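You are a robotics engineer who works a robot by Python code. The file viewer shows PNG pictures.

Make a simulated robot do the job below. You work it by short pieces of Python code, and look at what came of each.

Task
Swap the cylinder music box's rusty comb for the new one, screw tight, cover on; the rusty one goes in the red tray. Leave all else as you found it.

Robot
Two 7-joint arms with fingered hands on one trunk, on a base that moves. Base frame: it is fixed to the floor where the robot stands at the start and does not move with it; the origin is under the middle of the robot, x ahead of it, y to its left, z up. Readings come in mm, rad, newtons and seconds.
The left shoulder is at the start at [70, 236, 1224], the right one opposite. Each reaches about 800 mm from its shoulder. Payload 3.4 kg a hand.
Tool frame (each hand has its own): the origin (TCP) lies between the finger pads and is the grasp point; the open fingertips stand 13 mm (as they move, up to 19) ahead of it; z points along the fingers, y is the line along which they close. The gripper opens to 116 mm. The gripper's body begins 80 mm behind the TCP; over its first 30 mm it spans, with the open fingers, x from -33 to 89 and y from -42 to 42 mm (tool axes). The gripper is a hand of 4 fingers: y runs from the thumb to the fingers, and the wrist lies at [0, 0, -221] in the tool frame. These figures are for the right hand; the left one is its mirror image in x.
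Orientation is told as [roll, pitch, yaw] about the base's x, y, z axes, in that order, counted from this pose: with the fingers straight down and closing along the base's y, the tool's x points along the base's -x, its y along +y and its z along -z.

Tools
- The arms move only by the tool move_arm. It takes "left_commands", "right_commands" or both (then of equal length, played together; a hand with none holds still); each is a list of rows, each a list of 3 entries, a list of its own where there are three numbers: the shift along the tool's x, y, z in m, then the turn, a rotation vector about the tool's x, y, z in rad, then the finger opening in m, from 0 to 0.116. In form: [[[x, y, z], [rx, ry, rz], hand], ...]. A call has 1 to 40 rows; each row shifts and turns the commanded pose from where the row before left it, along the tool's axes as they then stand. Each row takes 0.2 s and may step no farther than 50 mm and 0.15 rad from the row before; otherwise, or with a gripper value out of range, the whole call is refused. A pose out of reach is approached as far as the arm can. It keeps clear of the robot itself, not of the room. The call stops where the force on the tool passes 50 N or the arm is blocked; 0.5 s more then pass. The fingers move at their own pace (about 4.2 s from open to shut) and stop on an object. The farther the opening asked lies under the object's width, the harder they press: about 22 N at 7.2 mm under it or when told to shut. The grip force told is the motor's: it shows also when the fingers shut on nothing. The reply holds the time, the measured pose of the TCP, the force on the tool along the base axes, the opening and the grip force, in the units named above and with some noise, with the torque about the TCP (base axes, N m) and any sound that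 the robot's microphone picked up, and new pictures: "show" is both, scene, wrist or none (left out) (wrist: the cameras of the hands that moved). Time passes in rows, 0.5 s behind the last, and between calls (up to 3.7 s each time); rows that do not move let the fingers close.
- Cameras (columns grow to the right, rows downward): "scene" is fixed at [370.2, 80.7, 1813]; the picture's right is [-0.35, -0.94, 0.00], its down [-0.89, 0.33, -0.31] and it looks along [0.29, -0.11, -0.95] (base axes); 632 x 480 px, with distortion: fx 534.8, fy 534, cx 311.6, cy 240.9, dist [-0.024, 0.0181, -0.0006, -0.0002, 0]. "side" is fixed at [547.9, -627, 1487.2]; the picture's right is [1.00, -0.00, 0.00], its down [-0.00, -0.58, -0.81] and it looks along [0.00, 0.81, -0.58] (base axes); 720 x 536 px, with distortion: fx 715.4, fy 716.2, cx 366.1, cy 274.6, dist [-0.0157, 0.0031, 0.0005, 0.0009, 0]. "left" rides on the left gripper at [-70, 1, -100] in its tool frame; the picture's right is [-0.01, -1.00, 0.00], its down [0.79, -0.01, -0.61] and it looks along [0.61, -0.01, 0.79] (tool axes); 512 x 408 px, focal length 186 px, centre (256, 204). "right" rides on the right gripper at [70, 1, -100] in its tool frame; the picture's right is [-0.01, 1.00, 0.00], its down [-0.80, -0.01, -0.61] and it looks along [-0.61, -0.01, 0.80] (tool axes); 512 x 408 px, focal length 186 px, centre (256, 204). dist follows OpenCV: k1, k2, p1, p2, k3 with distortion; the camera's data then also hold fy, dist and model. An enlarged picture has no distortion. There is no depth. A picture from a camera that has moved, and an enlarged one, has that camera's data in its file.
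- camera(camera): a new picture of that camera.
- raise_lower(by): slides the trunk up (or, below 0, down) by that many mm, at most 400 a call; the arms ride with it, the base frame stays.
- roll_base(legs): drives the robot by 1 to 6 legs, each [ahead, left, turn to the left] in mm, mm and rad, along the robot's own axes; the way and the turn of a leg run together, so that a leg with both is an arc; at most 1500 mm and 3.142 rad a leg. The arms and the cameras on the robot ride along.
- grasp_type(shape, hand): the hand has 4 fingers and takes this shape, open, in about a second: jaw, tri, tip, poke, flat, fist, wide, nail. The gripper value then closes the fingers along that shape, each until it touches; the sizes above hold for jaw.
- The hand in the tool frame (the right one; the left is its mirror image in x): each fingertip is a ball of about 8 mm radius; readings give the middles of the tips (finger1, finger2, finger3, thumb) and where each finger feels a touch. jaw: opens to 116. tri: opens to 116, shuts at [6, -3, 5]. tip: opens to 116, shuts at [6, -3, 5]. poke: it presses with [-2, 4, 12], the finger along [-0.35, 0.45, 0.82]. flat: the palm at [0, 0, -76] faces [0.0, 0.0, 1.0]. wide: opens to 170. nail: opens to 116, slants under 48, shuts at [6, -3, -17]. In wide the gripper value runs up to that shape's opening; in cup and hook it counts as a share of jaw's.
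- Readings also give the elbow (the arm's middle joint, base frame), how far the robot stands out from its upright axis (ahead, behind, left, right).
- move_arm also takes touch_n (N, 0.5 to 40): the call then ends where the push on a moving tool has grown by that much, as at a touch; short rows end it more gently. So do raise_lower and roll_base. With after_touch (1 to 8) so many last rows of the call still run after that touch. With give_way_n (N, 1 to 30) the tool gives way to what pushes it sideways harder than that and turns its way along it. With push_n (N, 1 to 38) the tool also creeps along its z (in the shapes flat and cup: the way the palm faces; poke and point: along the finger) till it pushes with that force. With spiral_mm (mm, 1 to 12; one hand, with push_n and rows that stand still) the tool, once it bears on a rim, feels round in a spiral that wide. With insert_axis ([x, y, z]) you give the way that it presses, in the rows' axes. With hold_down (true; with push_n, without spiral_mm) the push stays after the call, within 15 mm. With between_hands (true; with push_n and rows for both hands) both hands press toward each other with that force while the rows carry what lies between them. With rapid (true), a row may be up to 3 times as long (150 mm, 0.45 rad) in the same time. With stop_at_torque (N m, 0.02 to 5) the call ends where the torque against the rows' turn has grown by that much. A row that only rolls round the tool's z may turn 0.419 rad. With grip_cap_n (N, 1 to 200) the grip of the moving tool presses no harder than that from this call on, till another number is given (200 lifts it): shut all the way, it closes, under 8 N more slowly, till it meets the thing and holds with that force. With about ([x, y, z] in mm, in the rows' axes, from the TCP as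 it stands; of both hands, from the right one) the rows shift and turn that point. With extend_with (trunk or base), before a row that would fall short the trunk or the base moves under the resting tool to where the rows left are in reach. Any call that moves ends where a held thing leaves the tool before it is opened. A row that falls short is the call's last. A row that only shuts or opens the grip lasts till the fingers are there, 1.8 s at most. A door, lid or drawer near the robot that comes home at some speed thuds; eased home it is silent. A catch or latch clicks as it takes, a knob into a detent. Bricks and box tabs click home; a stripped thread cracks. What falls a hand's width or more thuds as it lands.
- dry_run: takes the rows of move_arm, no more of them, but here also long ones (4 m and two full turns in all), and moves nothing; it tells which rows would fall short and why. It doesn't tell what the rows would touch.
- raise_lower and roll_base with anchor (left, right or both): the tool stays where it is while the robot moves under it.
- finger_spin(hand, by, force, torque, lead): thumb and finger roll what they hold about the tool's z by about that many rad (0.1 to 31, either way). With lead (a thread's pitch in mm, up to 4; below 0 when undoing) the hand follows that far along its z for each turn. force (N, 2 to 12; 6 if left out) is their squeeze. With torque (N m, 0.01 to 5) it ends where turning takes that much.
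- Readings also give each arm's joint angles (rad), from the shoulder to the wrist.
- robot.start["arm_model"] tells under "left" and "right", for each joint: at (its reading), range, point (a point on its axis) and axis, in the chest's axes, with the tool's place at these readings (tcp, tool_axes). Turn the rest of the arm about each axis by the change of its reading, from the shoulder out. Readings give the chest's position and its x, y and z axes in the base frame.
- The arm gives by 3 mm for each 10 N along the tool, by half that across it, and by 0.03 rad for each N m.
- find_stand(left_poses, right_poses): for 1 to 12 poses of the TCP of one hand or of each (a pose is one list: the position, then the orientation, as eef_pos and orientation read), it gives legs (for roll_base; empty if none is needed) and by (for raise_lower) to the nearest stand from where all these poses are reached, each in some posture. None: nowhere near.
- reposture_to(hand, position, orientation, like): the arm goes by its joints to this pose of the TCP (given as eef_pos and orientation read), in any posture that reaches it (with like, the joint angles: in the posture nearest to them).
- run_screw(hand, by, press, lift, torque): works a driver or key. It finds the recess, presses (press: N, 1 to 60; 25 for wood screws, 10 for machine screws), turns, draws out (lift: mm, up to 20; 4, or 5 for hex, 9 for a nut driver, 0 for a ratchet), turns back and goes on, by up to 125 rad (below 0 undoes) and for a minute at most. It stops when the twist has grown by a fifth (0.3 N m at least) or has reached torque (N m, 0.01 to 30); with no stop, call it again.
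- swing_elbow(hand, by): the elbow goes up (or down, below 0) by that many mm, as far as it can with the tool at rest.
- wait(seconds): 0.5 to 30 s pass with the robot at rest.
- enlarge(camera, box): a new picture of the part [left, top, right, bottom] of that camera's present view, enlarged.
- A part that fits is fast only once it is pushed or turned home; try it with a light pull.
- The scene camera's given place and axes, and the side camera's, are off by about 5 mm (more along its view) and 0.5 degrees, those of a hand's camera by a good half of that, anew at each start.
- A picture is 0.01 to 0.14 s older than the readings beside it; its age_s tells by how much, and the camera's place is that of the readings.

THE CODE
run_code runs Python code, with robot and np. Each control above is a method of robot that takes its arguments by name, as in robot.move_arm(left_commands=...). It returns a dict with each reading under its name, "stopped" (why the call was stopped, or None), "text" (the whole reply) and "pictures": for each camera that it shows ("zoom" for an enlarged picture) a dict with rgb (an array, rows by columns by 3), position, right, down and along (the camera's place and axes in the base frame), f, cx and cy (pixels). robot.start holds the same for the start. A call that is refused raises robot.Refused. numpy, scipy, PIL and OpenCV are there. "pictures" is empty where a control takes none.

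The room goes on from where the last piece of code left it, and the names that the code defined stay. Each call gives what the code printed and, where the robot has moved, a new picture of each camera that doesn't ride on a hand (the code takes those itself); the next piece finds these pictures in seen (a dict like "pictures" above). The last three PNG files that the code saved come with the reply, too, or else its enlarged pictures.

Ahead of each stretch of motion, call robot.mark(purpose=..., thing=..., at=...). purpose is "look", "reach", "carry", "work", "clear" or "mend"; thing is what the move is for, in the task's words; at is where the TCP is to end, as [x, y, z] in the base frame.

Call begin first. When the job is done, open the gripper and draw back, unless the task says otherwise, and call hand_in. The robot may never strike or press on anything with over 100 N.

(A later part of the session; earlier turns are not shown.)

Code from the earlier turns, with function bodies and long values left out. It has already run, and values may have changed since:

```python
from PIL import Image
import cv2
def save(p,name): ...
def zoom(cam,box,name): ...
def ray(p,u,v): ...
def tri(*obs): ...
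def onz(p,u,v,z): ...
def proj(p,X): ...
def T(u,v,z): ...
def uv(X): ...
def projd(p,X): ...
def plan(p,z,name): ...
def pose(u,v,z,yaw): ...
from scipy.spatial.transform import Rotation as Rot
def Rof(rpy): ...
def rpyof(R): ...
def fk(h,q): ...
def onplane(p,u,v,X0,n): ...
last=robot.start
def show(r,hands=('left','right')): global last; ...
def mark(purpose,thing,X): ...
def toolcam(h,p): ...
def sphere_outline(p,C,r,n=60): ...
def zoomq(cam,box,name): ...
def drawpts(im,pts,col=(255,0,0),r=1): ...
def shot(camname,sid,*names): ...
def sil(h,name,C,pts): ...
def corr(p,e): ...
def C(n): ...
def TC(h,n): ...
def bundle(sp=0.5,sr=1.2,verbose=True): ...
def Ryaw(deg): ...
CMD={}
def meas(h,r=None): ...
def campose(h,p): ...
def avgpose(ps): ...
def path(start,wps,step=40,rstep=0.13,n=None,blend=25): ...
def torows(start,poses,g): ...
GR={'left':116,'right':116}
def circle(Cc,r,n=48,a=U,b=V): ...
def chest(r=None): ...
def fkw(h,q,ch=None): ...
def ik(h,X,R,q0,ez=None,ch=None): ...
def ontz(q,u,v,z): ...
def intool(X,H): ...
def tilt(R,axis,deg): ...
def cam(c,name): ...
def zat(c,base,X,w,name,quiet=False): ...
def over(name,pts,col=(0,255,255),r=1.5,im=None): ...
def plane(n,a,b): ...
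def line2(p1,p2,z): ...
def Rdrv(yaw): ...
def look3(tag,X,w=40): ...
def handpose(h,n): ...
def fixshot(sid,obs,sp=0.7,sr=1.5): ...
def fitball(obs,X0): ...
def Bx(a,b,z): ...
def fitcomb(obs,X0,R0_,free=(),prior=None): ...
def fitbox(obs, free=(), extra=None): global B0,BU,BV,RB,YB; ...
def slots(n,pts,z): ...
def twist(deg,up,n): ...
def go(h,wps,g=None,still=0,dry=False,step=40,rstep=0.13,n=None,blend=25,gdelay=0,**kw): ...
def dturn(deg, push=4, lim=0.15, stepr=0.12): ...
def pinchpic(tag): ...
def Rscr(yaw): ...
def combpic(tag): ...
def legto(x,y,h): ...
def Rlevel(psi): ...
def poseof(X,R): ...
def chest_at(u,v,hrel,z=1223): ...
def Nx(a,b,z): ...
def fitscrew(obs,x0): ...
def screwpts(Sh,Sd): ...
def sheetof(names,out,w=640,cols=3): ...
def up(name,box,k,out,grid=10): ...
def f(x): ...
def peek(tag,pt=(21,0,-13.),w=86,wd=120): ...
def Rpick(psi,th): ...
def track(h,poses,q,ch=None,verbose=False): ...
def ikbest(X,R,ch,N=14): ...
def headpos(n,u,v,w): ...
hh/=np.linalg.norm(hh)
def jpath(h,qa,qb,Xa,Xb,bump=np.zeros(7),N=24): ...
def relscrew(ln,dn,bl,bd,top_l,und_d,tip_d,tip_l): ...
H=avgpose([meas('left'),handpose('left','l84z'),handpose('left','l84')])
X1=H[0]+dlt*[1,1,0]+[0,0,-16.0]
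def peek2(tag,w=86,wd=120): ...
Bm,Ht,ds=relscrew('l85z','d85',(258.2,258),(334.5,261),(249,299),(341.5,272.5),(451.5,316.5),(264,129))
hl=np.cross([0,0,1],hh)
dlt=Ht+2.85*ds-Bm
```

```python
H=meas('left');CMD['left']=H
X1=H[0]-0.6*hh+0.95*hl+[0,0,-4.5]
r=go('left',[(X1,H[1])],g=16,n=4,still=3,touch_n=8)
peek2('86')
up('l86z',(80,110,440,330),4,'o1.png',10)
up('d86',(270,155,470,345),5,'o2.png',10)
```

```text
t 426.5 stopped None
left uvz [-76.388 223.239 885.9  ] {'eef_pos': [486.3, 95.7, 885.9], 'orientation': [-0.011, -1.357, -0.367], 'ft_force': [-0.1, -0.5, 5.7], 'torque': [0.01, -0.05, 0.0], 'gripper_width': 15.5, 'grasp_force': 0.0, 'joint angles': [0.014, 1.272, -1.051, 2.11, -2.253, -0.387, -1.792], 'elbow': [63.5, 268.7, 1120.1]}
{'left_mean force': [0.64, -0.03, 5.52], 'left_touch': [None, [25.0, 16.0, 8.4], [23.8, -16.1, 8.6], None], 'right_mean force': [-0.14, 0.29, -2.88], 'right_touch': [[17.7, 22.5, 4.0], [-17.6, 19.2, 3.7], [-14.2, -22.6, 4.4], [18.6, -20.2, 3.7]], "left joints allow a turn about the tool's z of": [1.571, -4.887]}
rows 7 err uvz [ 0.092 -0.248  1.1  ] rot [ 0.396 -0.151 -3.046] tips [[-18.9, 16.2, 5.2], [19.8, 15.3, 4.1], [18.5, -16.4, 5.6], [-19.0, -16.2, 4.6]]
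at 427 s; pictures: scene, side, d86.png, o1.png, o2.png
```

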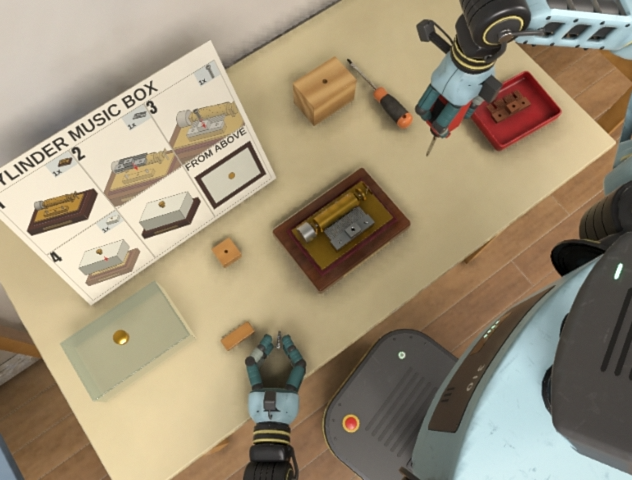

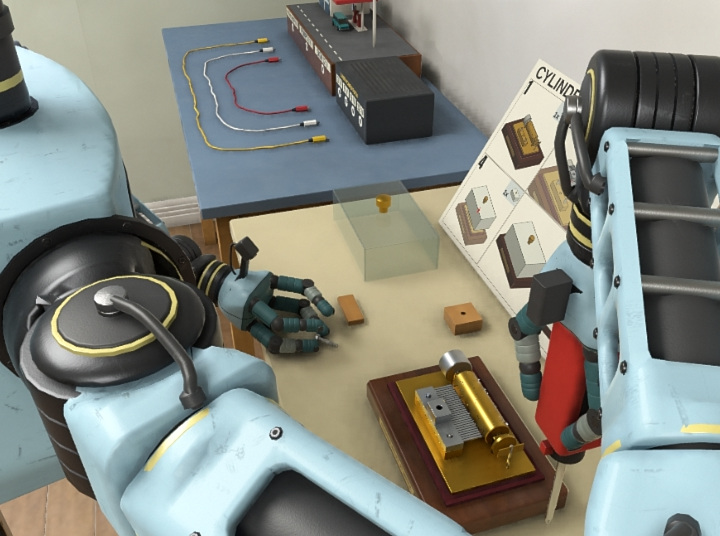

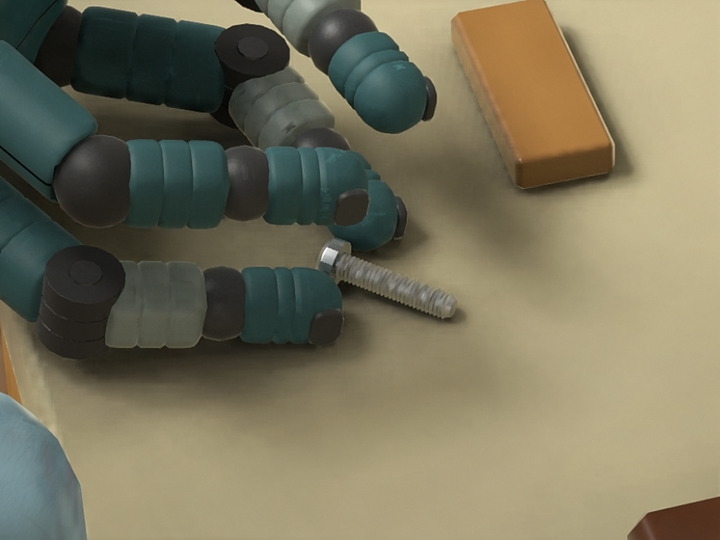

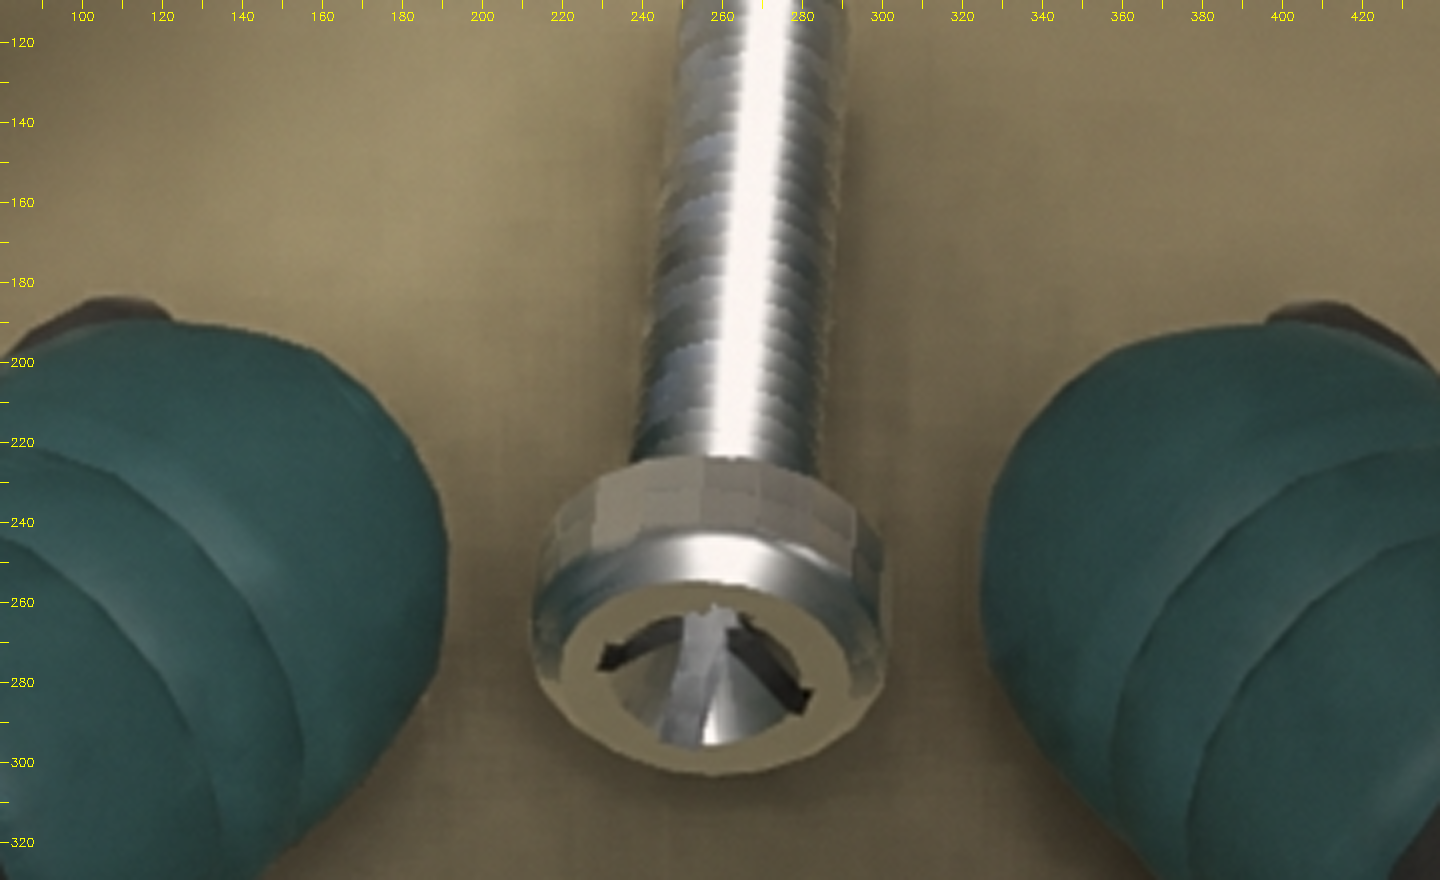

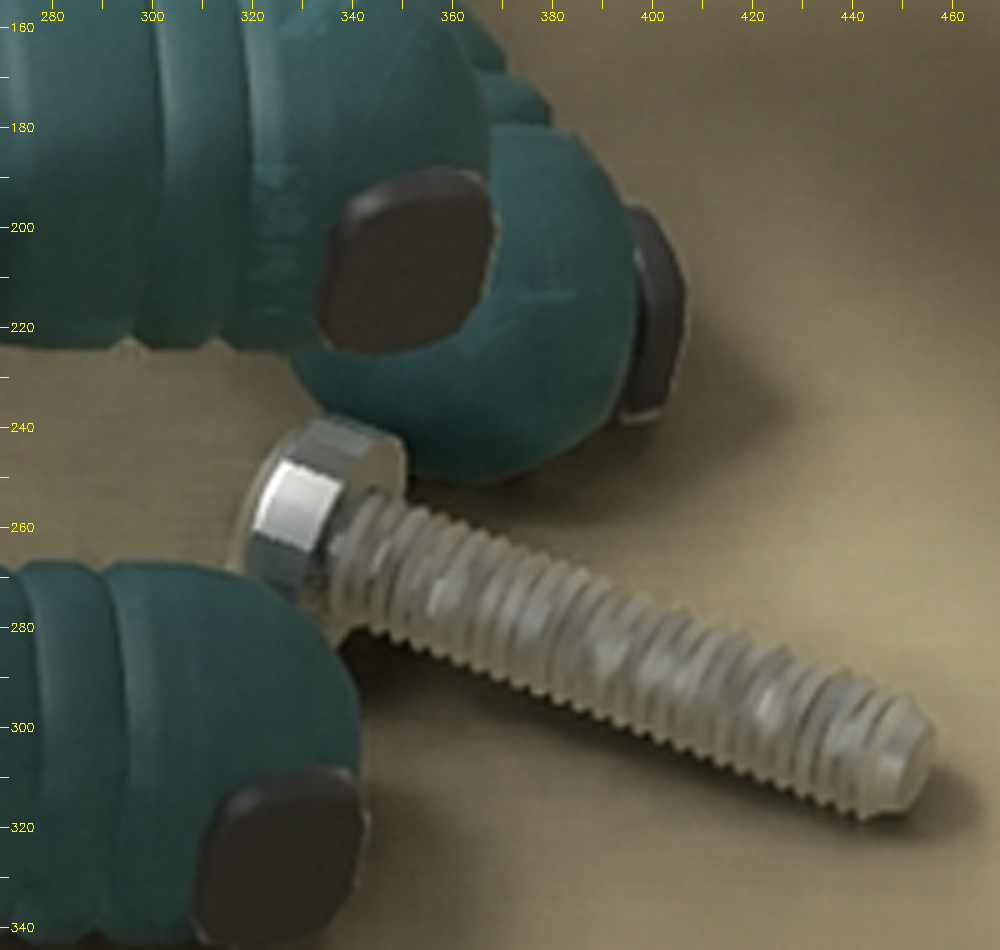

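```python
Bm,Ht,ds=relscrew('l86z','d86',(258,258.2),(334,260.3),(256.3,279),(341.5,263),(451.5,307.5),(270,108))
dlt=Ht+2.85*ds-Bm;print(dlt@hh,dlt@hl,dlt[2])
```

```text
balls [18.288  0.011  4.23 ] [-75.105 221.678 866.086] [0.2, 0.2]
[-0.504 -0.56   0.    -0.041 -1.202  1.017  0.491 -0.551  0.234  0.268]
head top rel. balls (tool axes) [ 0.756  0.211 -2.778] dir [-0.102 -0.043  0.994] len 31.91898075060656 uv [-77.258 223.595 865.933]
-0.04892648515328647 0.08397066673537391 -0.4659105177697711
at 427 s; pictures: none, as the robot has not moved
```

```python
rows=[[[0,0,0],[0,0,0],0.0]]*4
r=robot.move_arm(left_commands=rows,grip_cap_n=6);GR['left']=0;show(r,['left']);print(r['left_fingertips'])
peek2('87')
```

```text
t 428.1 stopped None
left uvz [-76.045 223.348 886.   ] {'eef_pos': [486.6, 95.9, 886.0], 'orientation': [-0.004, -1.358, -0.37], 'ft_force': [0.1, -0.9, 5.6], 'torque': [0.01, -0.05, 0.0], 'gripper_width': 1.8, 'grasp_force': 2.8, 'joint angles': [0.012, 1.272, -1.049, 2.112, -2.253, -0.387, -1.792], 'elbow': [63.5, 268.7, 1120.1]}
{'left_mean force': [-0.21, 0.09, 5.88], 'left_touch': [None, [20.9, 8.3, 6.6], [21.5, -6.3, 7.1], None], 'right_mean force': [0.01, 0.1, -3.2], 'right_touch': [[18.2, 21.8, 3.9], [-18.4, 18.8, 2.7], [-15.2, -21.6, 4.0], [19.2, -19.8, 3.8]], "left joints allow a turn about the tool's z of": [1.571, -4.887]}
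[[-19.2, 7.1, 4.7], [18.8, 12.8, 5.5], [19.3, -10.7, 5.3], [-18.9, -6.8, 3.8]]
at 428 s; pictures: scene, side, l87.png, l87z.png, d87.png
```

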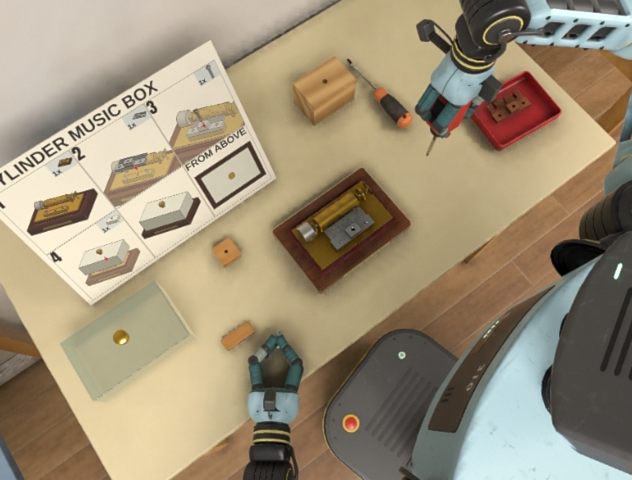

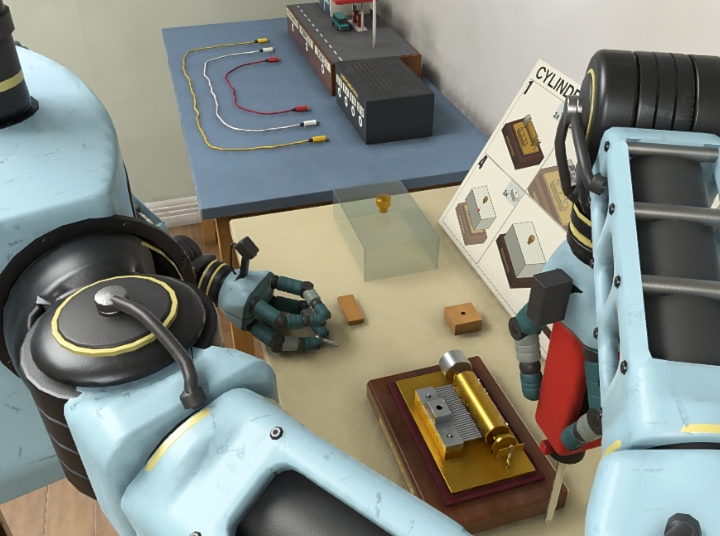

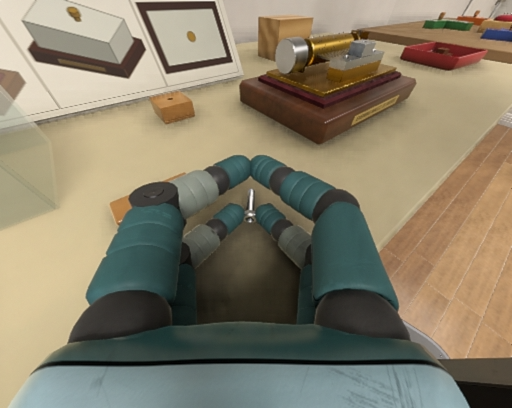

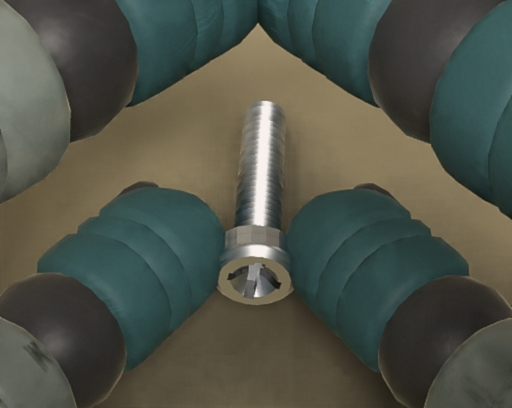

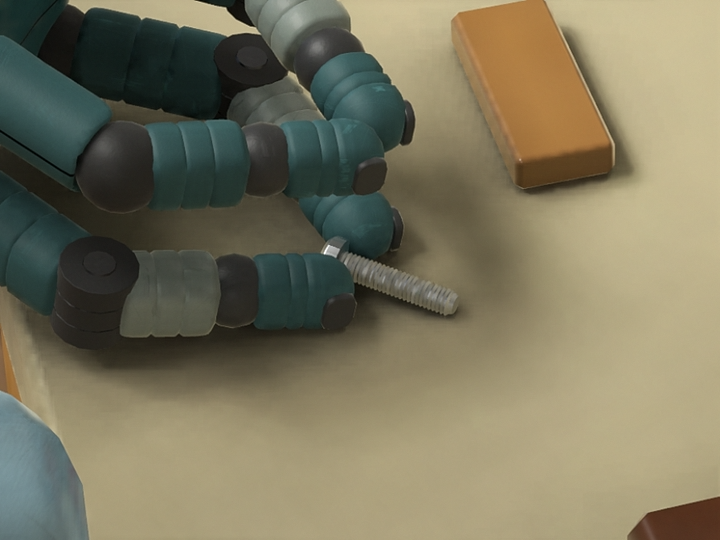

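```python
H=meas('left');CMD['left']=H
mark('carry','screw',H[0]+[0,0,15])
r=go('left',[(H[0]+np.array([0,0,16.]),H[1])],g=0,n=4)
peek2('88')
```

```text
t 429.3 stopped None
left uvz [-75.424 224.418 901.2  ] {'eef_pos': [486.9, 97.1, 901.2], 'orientation': [-0.01, -1.356, -0.366], 'ft_force': [-0.1, -0.3, -0.3], 'torque': [-0.04, 0.0, -0.01], 'gripper_width': 1.4, 'grasp_force': 2.5, 'joint angles': [-0.005, 1.316, -1.014, 2.168, -2.197, -0.368, -1.827], 'elbow': [60.9, 274.7, 1135.1]}
{'right_touch': [[17.5, 21.8, 4.4], [-17.9, 18.0, 4.2], [-15.3, -22.2, 4.1], [18.6, -19.6, 4.5]], "left joints allow a turn about the tool's z of": [1.745, -4.887]}
rows 4 err uvz [ 0.621  1.07  -0.8  ] rot [-0.468  2.324 -1.863] tips [[-19.2, 7.1, 4.7], [19.3, 7.5, 3.0], [18.9, -5.6, 4.1], [-18.9, -6.8, 3.8]]
at 429 s; pictures: scene, side, l88.png, l88z.png, d88.png
```

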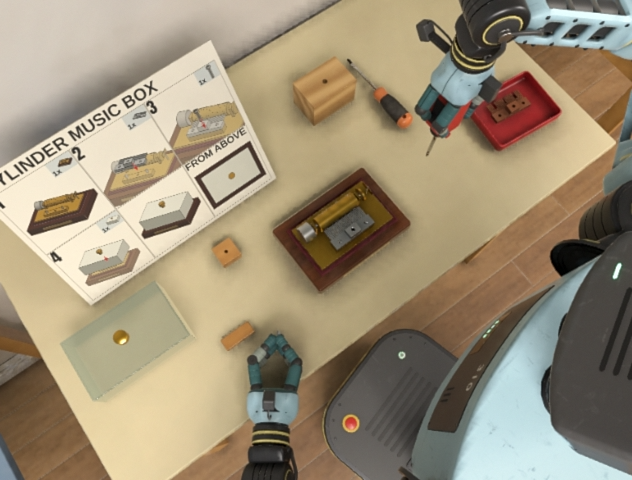

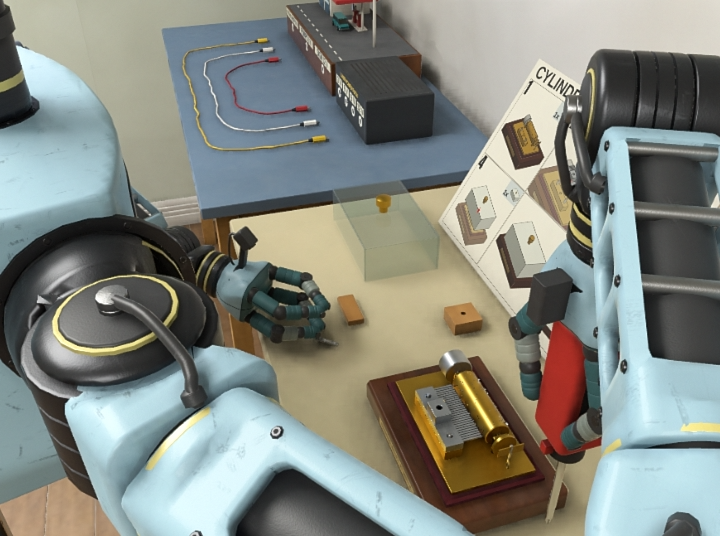

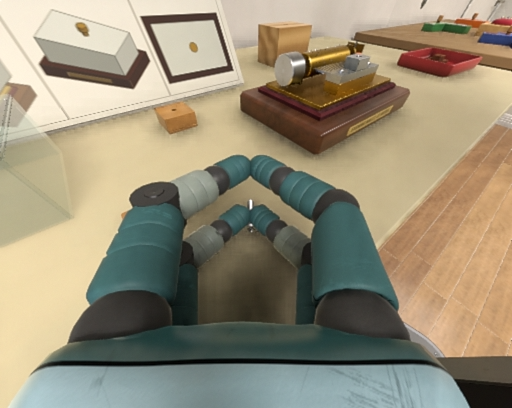

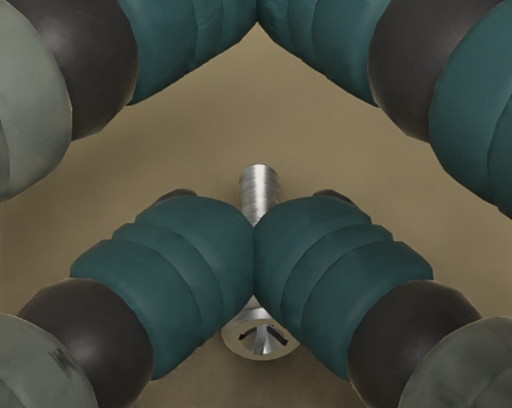

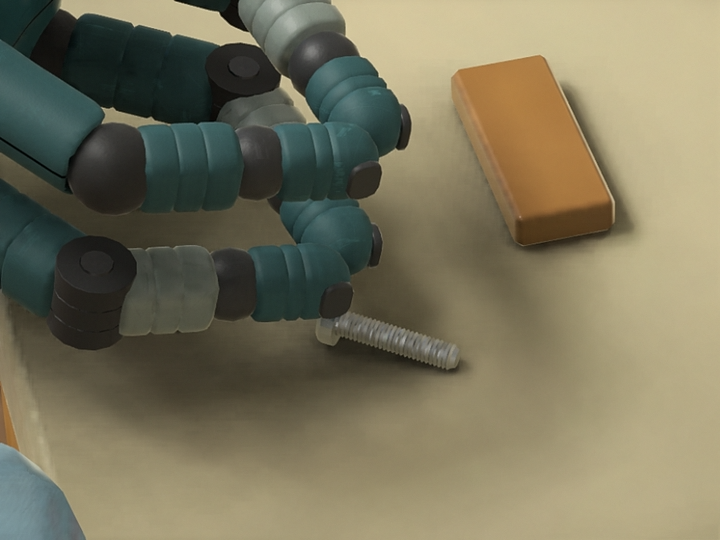

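```python
a=up('d87',(300,220,480,330),5,None,10);b=up('d88',(300,275,480,385),5,None,10)
Image.fromarray(np.vstack([a,b])).save('o1.png')
a=up('l87z',(170,90,340,370),4,None,10);b=up('l88z',(170,90,340,370),4,None,10)
Image.fromarray(np.hstack([a,b])).save('o2.png')
for n,t in (('d86',(451.5,307.5)),('d87',(454.5,304)),('d88',(456,358))):print(n,uv(onz(C(n),*t,862.4)))
for n,t in (('d77',(388,352.5)),('d78',(385,354)),('d79',(376.5,385)),('d72',(407,445.5)),('d74',(378,329)),('d75',(382.5,346.5))):print(n,uv(onz(C(n),*t,862.4)))
print(last['text'])
```

```text
d86 [-53.274 202.965 862.4  ]
d87 [-52.347 203.908 862.4  ]
d88 [-51.768 204.817 862.4  ]
d77 [ 15.371 181.838 862.4  ]
d78 [ 14.583 181.55  862.4  ]
d79 [ 14.242 182.274 862.4  ]
d72 [ 16.259 181.513 862.4  ]
d74 [ 15.71 181.53 862.4 ]
d75 [ 15.476 181.807 862.4  ]
t: 429.3
left_eef_pos: [486.9, 97.1, 901.2]
left_orientation: [-0.01, -1.356, -0.366]
left_ft_force: [-0.1, -0.3, -0.3]
left_torque: [-0.04, 0.0, -0.01]
left_gripper_width: 1.4
left_grasp_force: 2.5
left_shape: jaw
left_fingertips: [[-19.2, 7.1, 4.7], [19.3, 7.5, 3.0], [18.9, -5.6, 4.1], [-18.9, -6.8, 3.8]]
left_joint angles: [-0.005, 1.316, -1.014, 2.168, -2.197, -0.368, -1.827]
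left_elbow: [60.9, 274.7, 1135.1]
right_eef_pos: [702.3, -265.2, 1113.2]
right_orientation: [-0.007, -0.009, -2.77]
right_ft_force: [0.0, 0.5, -3.4]
right_torque: [-0.02, -0.01, 0.02]
right_gripper_width: 37.5
right_grasp_force: 22.1
right_shape: jaw
right_fingertips: [[19.6, 27.0, 3.9], [-18.5, 23.9, 3.8], [-18.7, -26.5, 4.7], [20.0, -25.0, 4.2]]
right_touch: [[17.5, 21.8, 4.4], [-17.9, 18.0, 4.2], [-15.3, -22.2, 4.1], [18.6, -19.6, 4.5]]
right_joint angles: [1.593, 1.389, -1.199, 2.217, -1.312, 1.876, -0.532]
right_elbow: [630.1, -548.6, 1236.4]
left joints allow a turn about the tool's z of: [1.745, -4.887]
trunk travel left (down, up): [-730.0, 210.0]
robot x, y, heading: [245.0, -190.2, 0.54]
stands out: [450.0, 263.0, 564.0, 568.0]
chest position: [246.2, -191.3, 1223.4]
chest axes: [[0.8552, 0.5183, -0.0017], [-0.5183, 0.8552, 0.0003], [0.0016, 0.0006, 1.0]]
at 429 s; pictures: o1.png, o2.png
```

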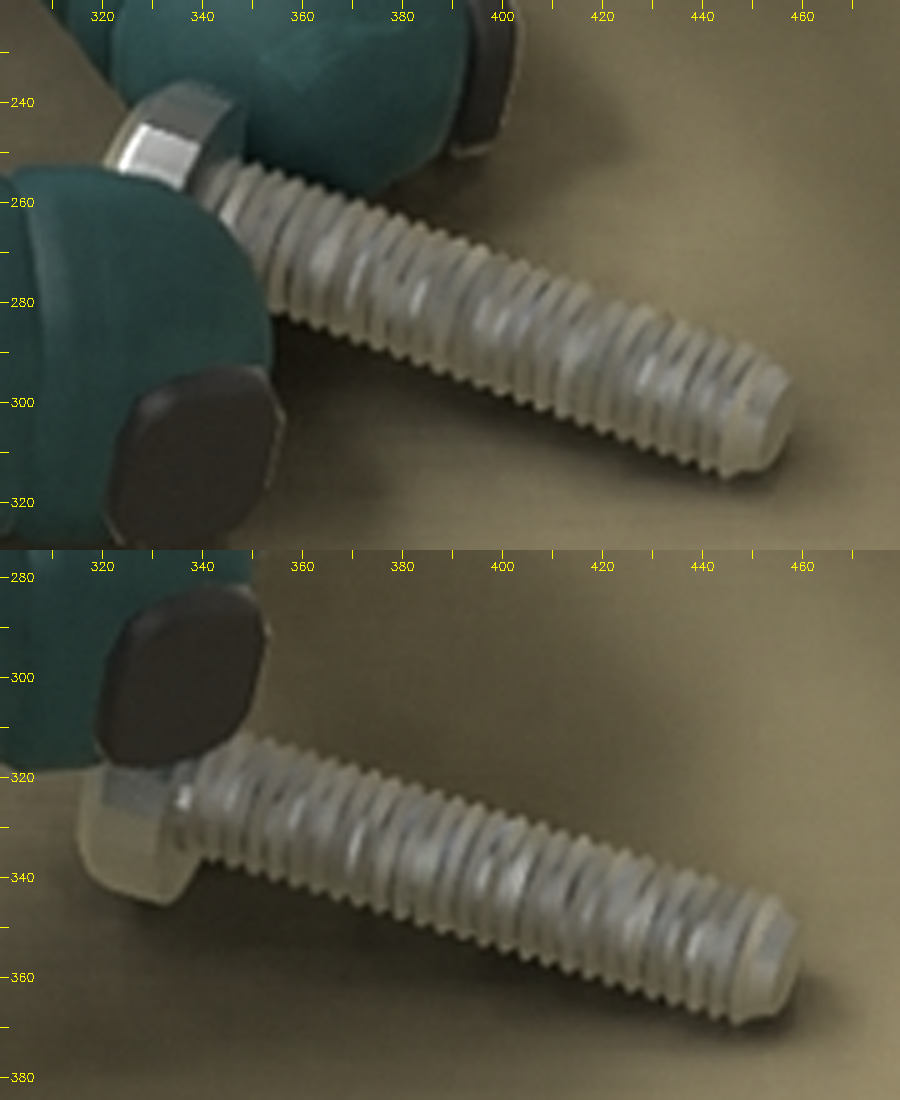

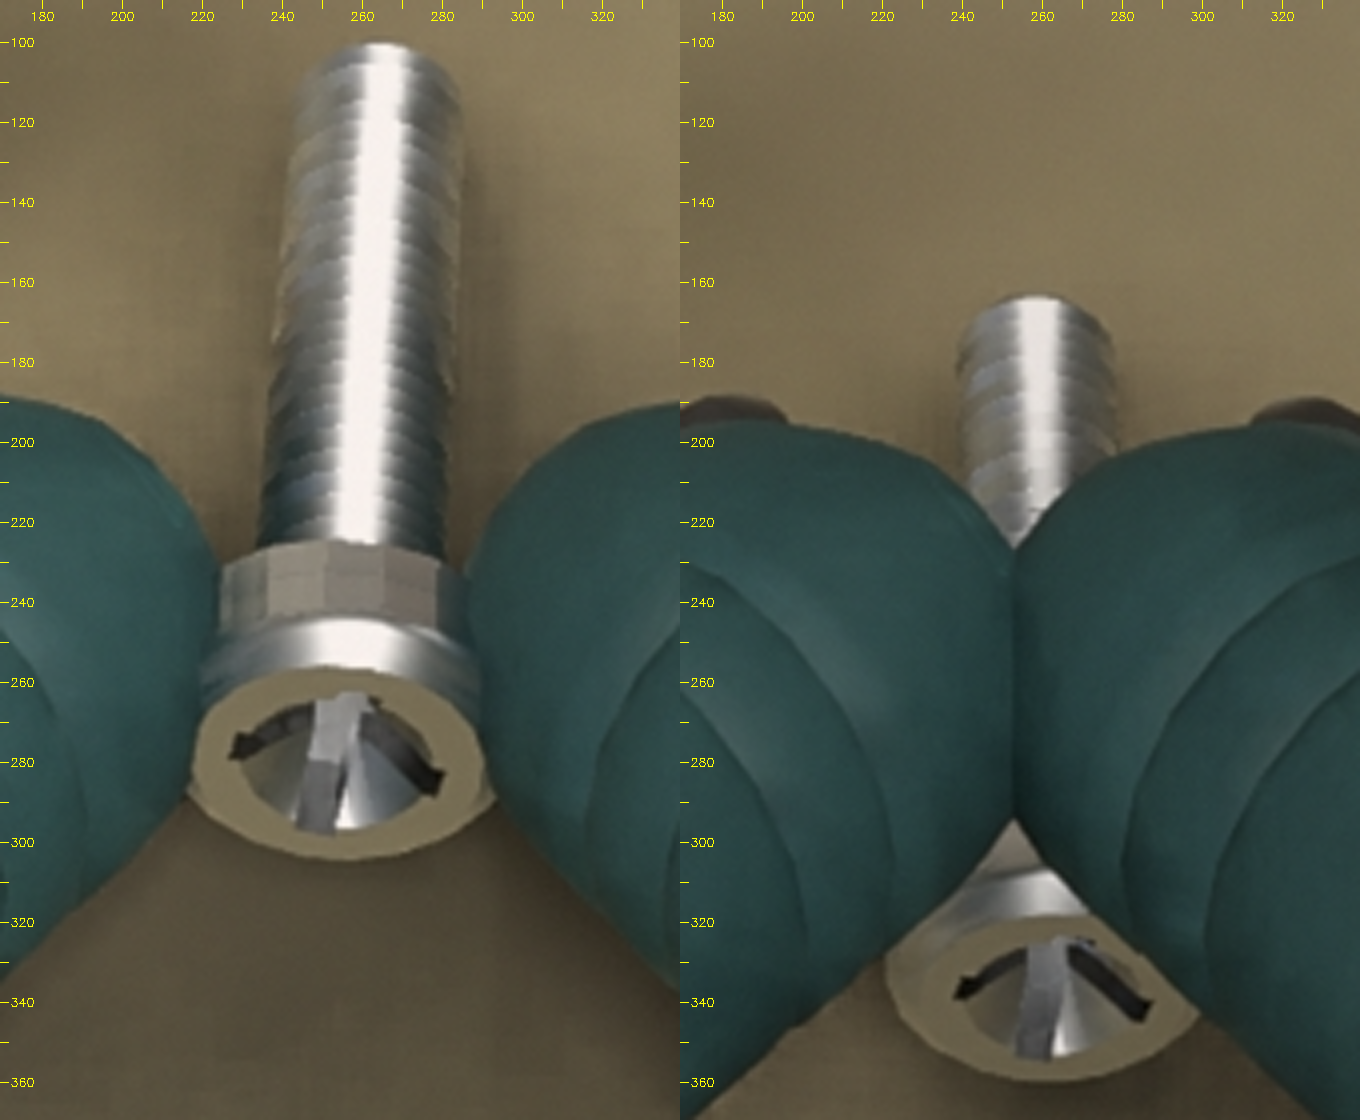

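```python
H=meas('left');Xb=H[0]+H[1]@np.array([-55,0,-115.])
z=zat('side','D0',Xb,130,'d88c',True)
pts=[H[0]+H[1]@np.array([x,0,z]) for x in (-40,-50,-60,-70,-80,-90,-100) for z in (-80,-90,-100,-110,-120,-130,-140)]
im=over('d88c',pts);im=over('d88c',[H[0]+H[1]@np.array([-70,0,-100.])],(255,0,0),3,im);im=over('d88c',[H[0]+H[1]@np.array([-100,0,-80.])],(255,255,0),3,im)
Image.fromarray(im).save('o1.png')
z=zat('scene','S0',Xb,120,'s88c',True)
pts=[H[0]+H[1]@np.array([-85,y,z]) for y in (-20,-10,0,10,20) for z in (-80,-90,-100,-110,-120,-130,-140)]
im=over('s88c',pts);Image.fromarray(im).save('o2.png')
# table edge from the hand camera
for u,v in ((480,140),(440,188),(400,237)):print(uv(onz(C('l88'),u,v,859.5)))
up('l88',(370,90,512,270),5,'o3.png')
```

```text
[-145.443 -101.008  859.5  ]
[-148.92    44.423  859.5  ]
[-151.46   133.153  859.5  ]
at 429 s; pictures: o1.png, o2.png, o3.png
```

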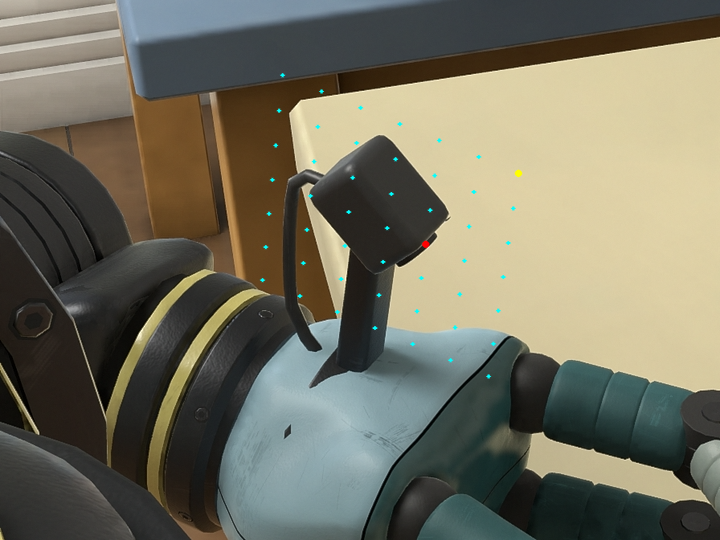

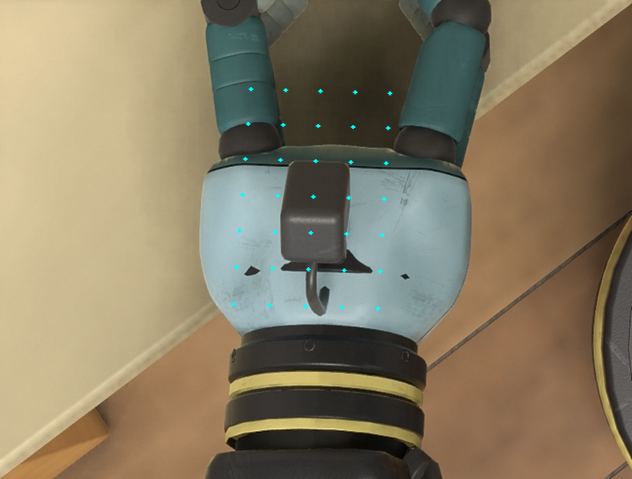

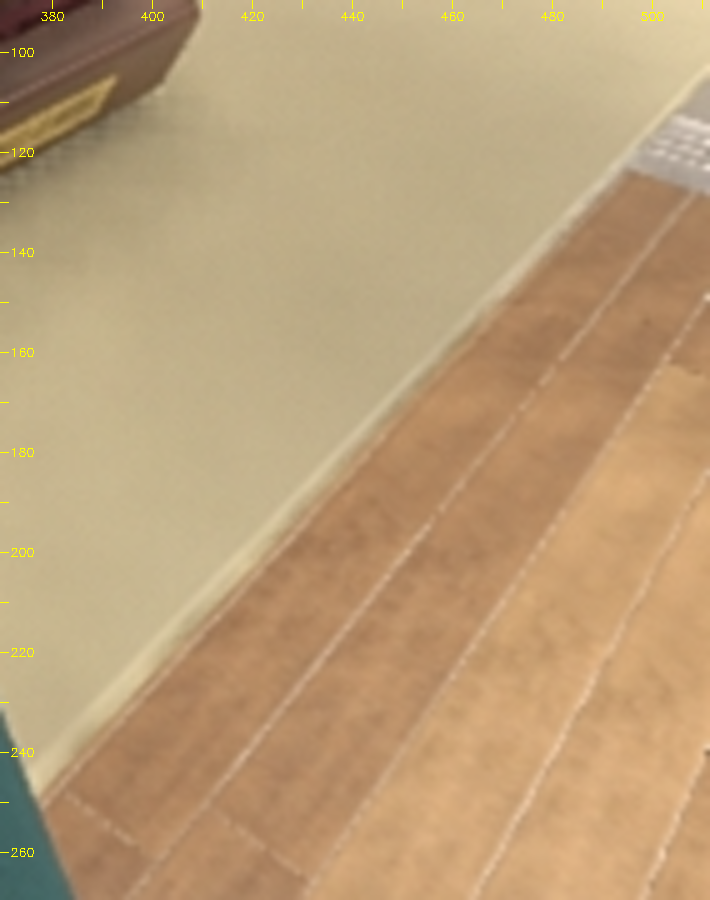

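```python
Su=onz(C('d88'),337.5,323.5,865.0);St=onz(C('d88'),456,358,862.4);print(uv(Su),uv(St),np.linalg.norm(Su-St))
d=St-Su;psi=np.degrees(np.arctan2(d[1],d[0]));print('psi',psi,psi-16.1)
hh=d.copy();hh[2]=0;hh/=np.linalg.norm(hh);hl=np.cross([0,0,1],hh)
Hc=Su-1.6*d/np.linalg.norm(d)
RZ=lambda a:Rot.from_rotvec([0,0,np.radians(a)]).as_matrix()
BN=np.array([-19,0,5.])
RP=Rpick(psi,77.5);RQ=RP@RZ(180)
XQ=Hc+np.array([0,0,0.9])-RQ@BN
H=meas('left');CMD['left']=H
wps=[(H[0]+[0,0,38],RP@RZ(-25)),(XQ+[0,0,78],RP@RZ(-90)),(XQ+[0,0,75]-4*hh,RP@RZ(-165)),(XQ+[0,0,45]-4*hh,RQ),(XQ+[0,0,14]-3*hh,RQ)]
ps=path(H,wps,40,0.14,None,15)
CAMP=[[x,y,z] for x,z in ((-78,-96),(-64,-107),(-89,-110),(-75,-122),(-45,-110)) for y in (-10,10)]
FP=[[x,y,z] for x in (-30,30) for y,z in ((26,13),(-26,13),(68,-35),(-68,-35),(42,-80),(-42,-80))]+[[51,8,-88],[51,-8,-88]]
def clear(X,R,pts):
    P_=np.array([uv(X+R@np.array(p,float)) for p in pts]);return np.maximum(-146-P_[:,0],P_[:,2]-859.5).min()
print([(round(clear(X,R,CAMP)),round(clear(X,R,FP))) for X,R in ps],round(clear(XQ,RQ,CAMP)))
qn=np.array(last['left_joint angles'])
q,w,mm=track('left',ps+[(XQ,RQ)],qn);print(q,w,mm)
go('left',wps,g=18,dry=True,rstep=0.14,blend=15)
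```

```text
[-74.763 220.558 865.   ] [-51.768 204.817 862.4  ] 27.987372295911683
psi -18.2929482618551 -34.392948261855096
[(112, 12), (119, 18), (129, 27), (137, 32), (138, 30), (137, 28), (134, 27), (132, 28), (129, 29), (125, 33), (122, 38), (117, 44), (107, 42), (96, 40), (85, 38), (74, 38), (65, 40), (56, 43), (49, 47), (44, 53), (40, 60), (33, 57), (22, 43), (19, 22), (19, 8)] 16
[ 0.041  1.268 -1.108  2.141 -2.006 -0.403  1.103] 0.0003898437296743511 0.10496966629487581
25 every row is in reach
left fingertips at the last pose, as now bent (base frame): [[481.0, 88.0, 879.0], [487.0, 86.0, 917.0], [492.0, 98.0, 917.0], [485.0, 102.0, 879.0]]
at 429 s; pictures: scene, side
```

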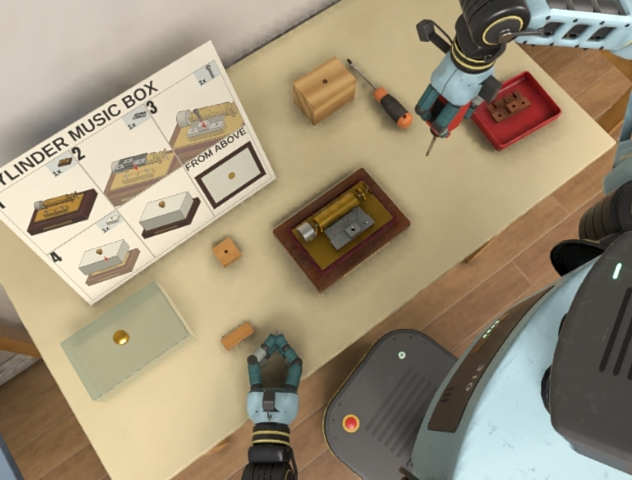

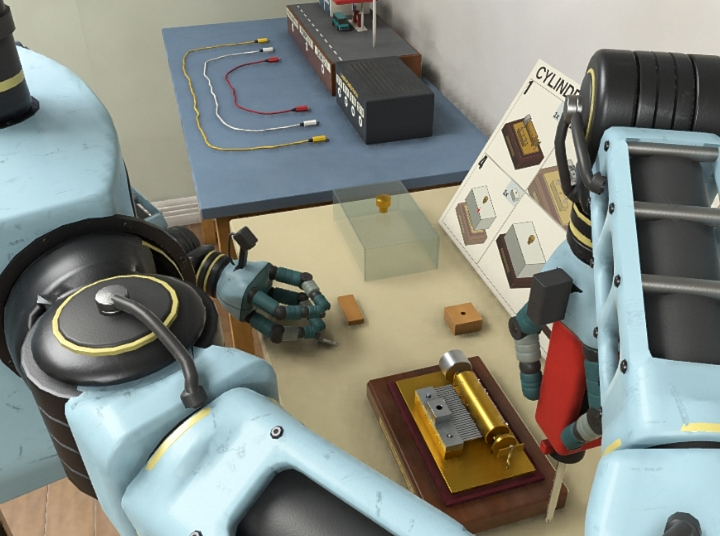

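```python
mark('mend','screw',XQ)
r=go('left',wps,g=18,rstep=0.13,blend=15,still=2,grip_cap_n=200)
def peek3(tag):
    H=meas('left');Xs=H[0]+H[1]@np.array([-19,0,10.])
    zat('side','D0',Xs,120,'d'+tag);zat('scene','S0',Xs,84,'s'+tag);cam('left','l'+tag)
peek3('89')
```

```text
t 435.2 stopped None
left uvz [-78.781 222.161 897.8  ] {'eef_pos': [484.3, 94.0, 897.8], 'orientation': [-0.004, 1.354, 2.814], 'ft_force': [0.1, -0.3, -0.4], 'torque': [-0.04, 0.0, 0.0], 'gripper_width': 17.9, 'grasp_force': 0.0, 'joint angles': [0.003, 1.311, -1.066, 2.189, -1.997, -0.407, 1.1], 'elbow': [62.5, 272.1, 1128.2]}
{'left_mean force': [-0.36, 0.11, -0.13], 'right_mean force': [-0.09, -0.36, -3.38], 'right_touch': [[17.3, 21.5, 4.7], [-17.6, 18.7, 4.1], [-14.6, -21.8, 3.4], [19.1, -20.3, 4.8]], "left joints allow a turn about the tool's z of": [4.712, -1.92]}
rows 28 err uvz [ 0.406 -1.427 -1.88 ] rot [ 0.383 -1.573 -4.415] tips [[-19.5, 16.8, 4.6], [18.5, 17.2, 3.7], [18.6, -17.1, 5.6], [-18.7, -17.2, 4.9]]
at 435 s; pictures: scene, side, d89.png, s89.png, l89.png
```

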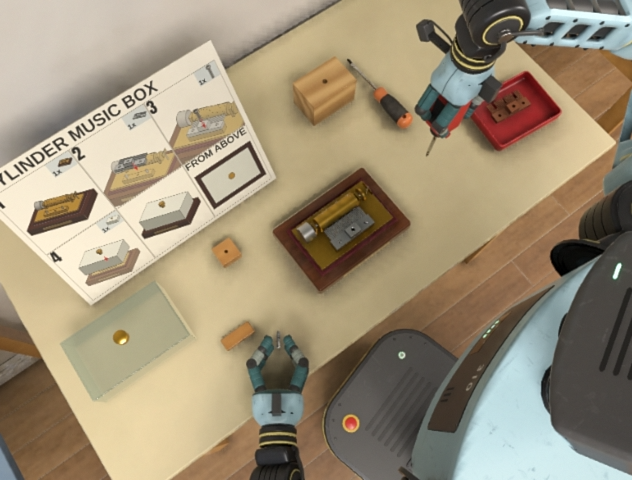

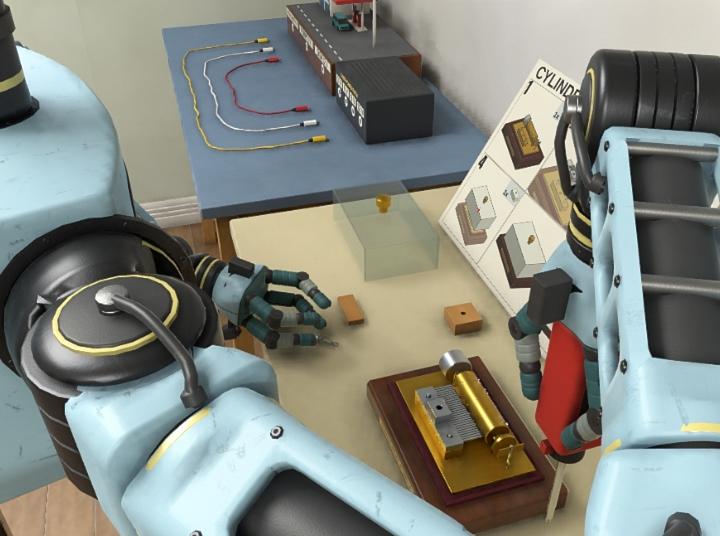

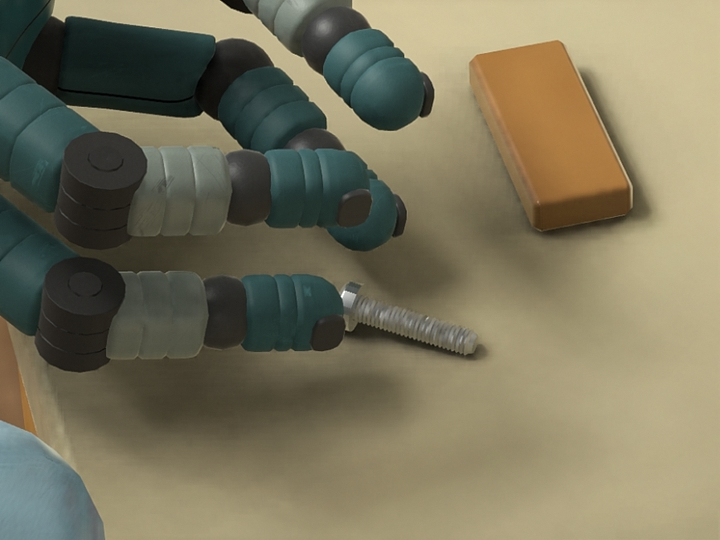

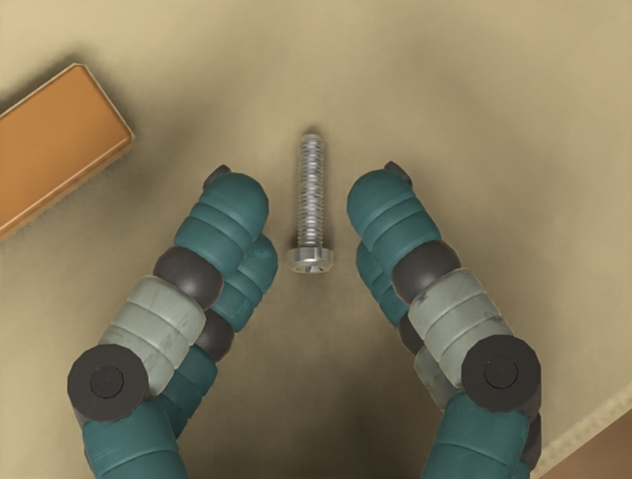

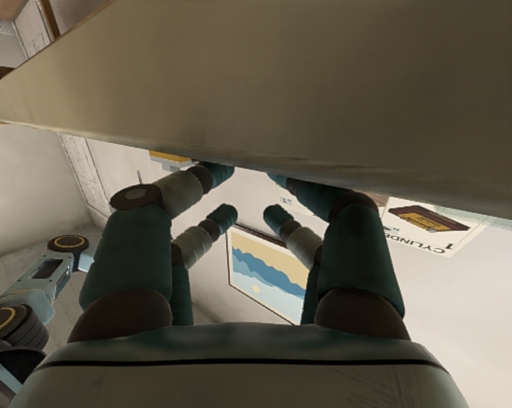

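```python
def circles(name,Xs,r=8,col=(0,255,255),off=(0,0),im=None,box=None,k=5):
    p=C(name);im=up(name,box,k,None,10) if im is None else im
    for X in Xs:
        c=projd(p,X)+off;rr=r*p['f']/((X-p['position'])@p['along'])
        cv2.circle(im,(int((c[0]-box[0]+.5)*k),int((c[1]-box[1]+.5)*k)),int(rr*k),col,1);print(name,c.round(1))
    return im
H=avgpose([meas('left'),handpose('left','l89')])
BB=[H[0]+H[1]@np.array([x,y,5.]) for x in (-19,19) for y in (17,-17)]
Image.fromarray(circles('s89',BB,box=(200,120,430,310))).save('o1.png')
Image.fromarray(circles('d89',BB,box=(270,165,490,365))).save('o2.png')
```

```text
s89 [384.8 257.4]
s89 [238.9 260.8]
s89 [378.3 201. ]
s89 [227.1 204.4]
d89 [309.4 308.2]
d89 [366.1 213.7]
d89 [337.3 182.4]
d89 [394.7  89. ]
at 435 s; pictures: o1.png, o2.png
```

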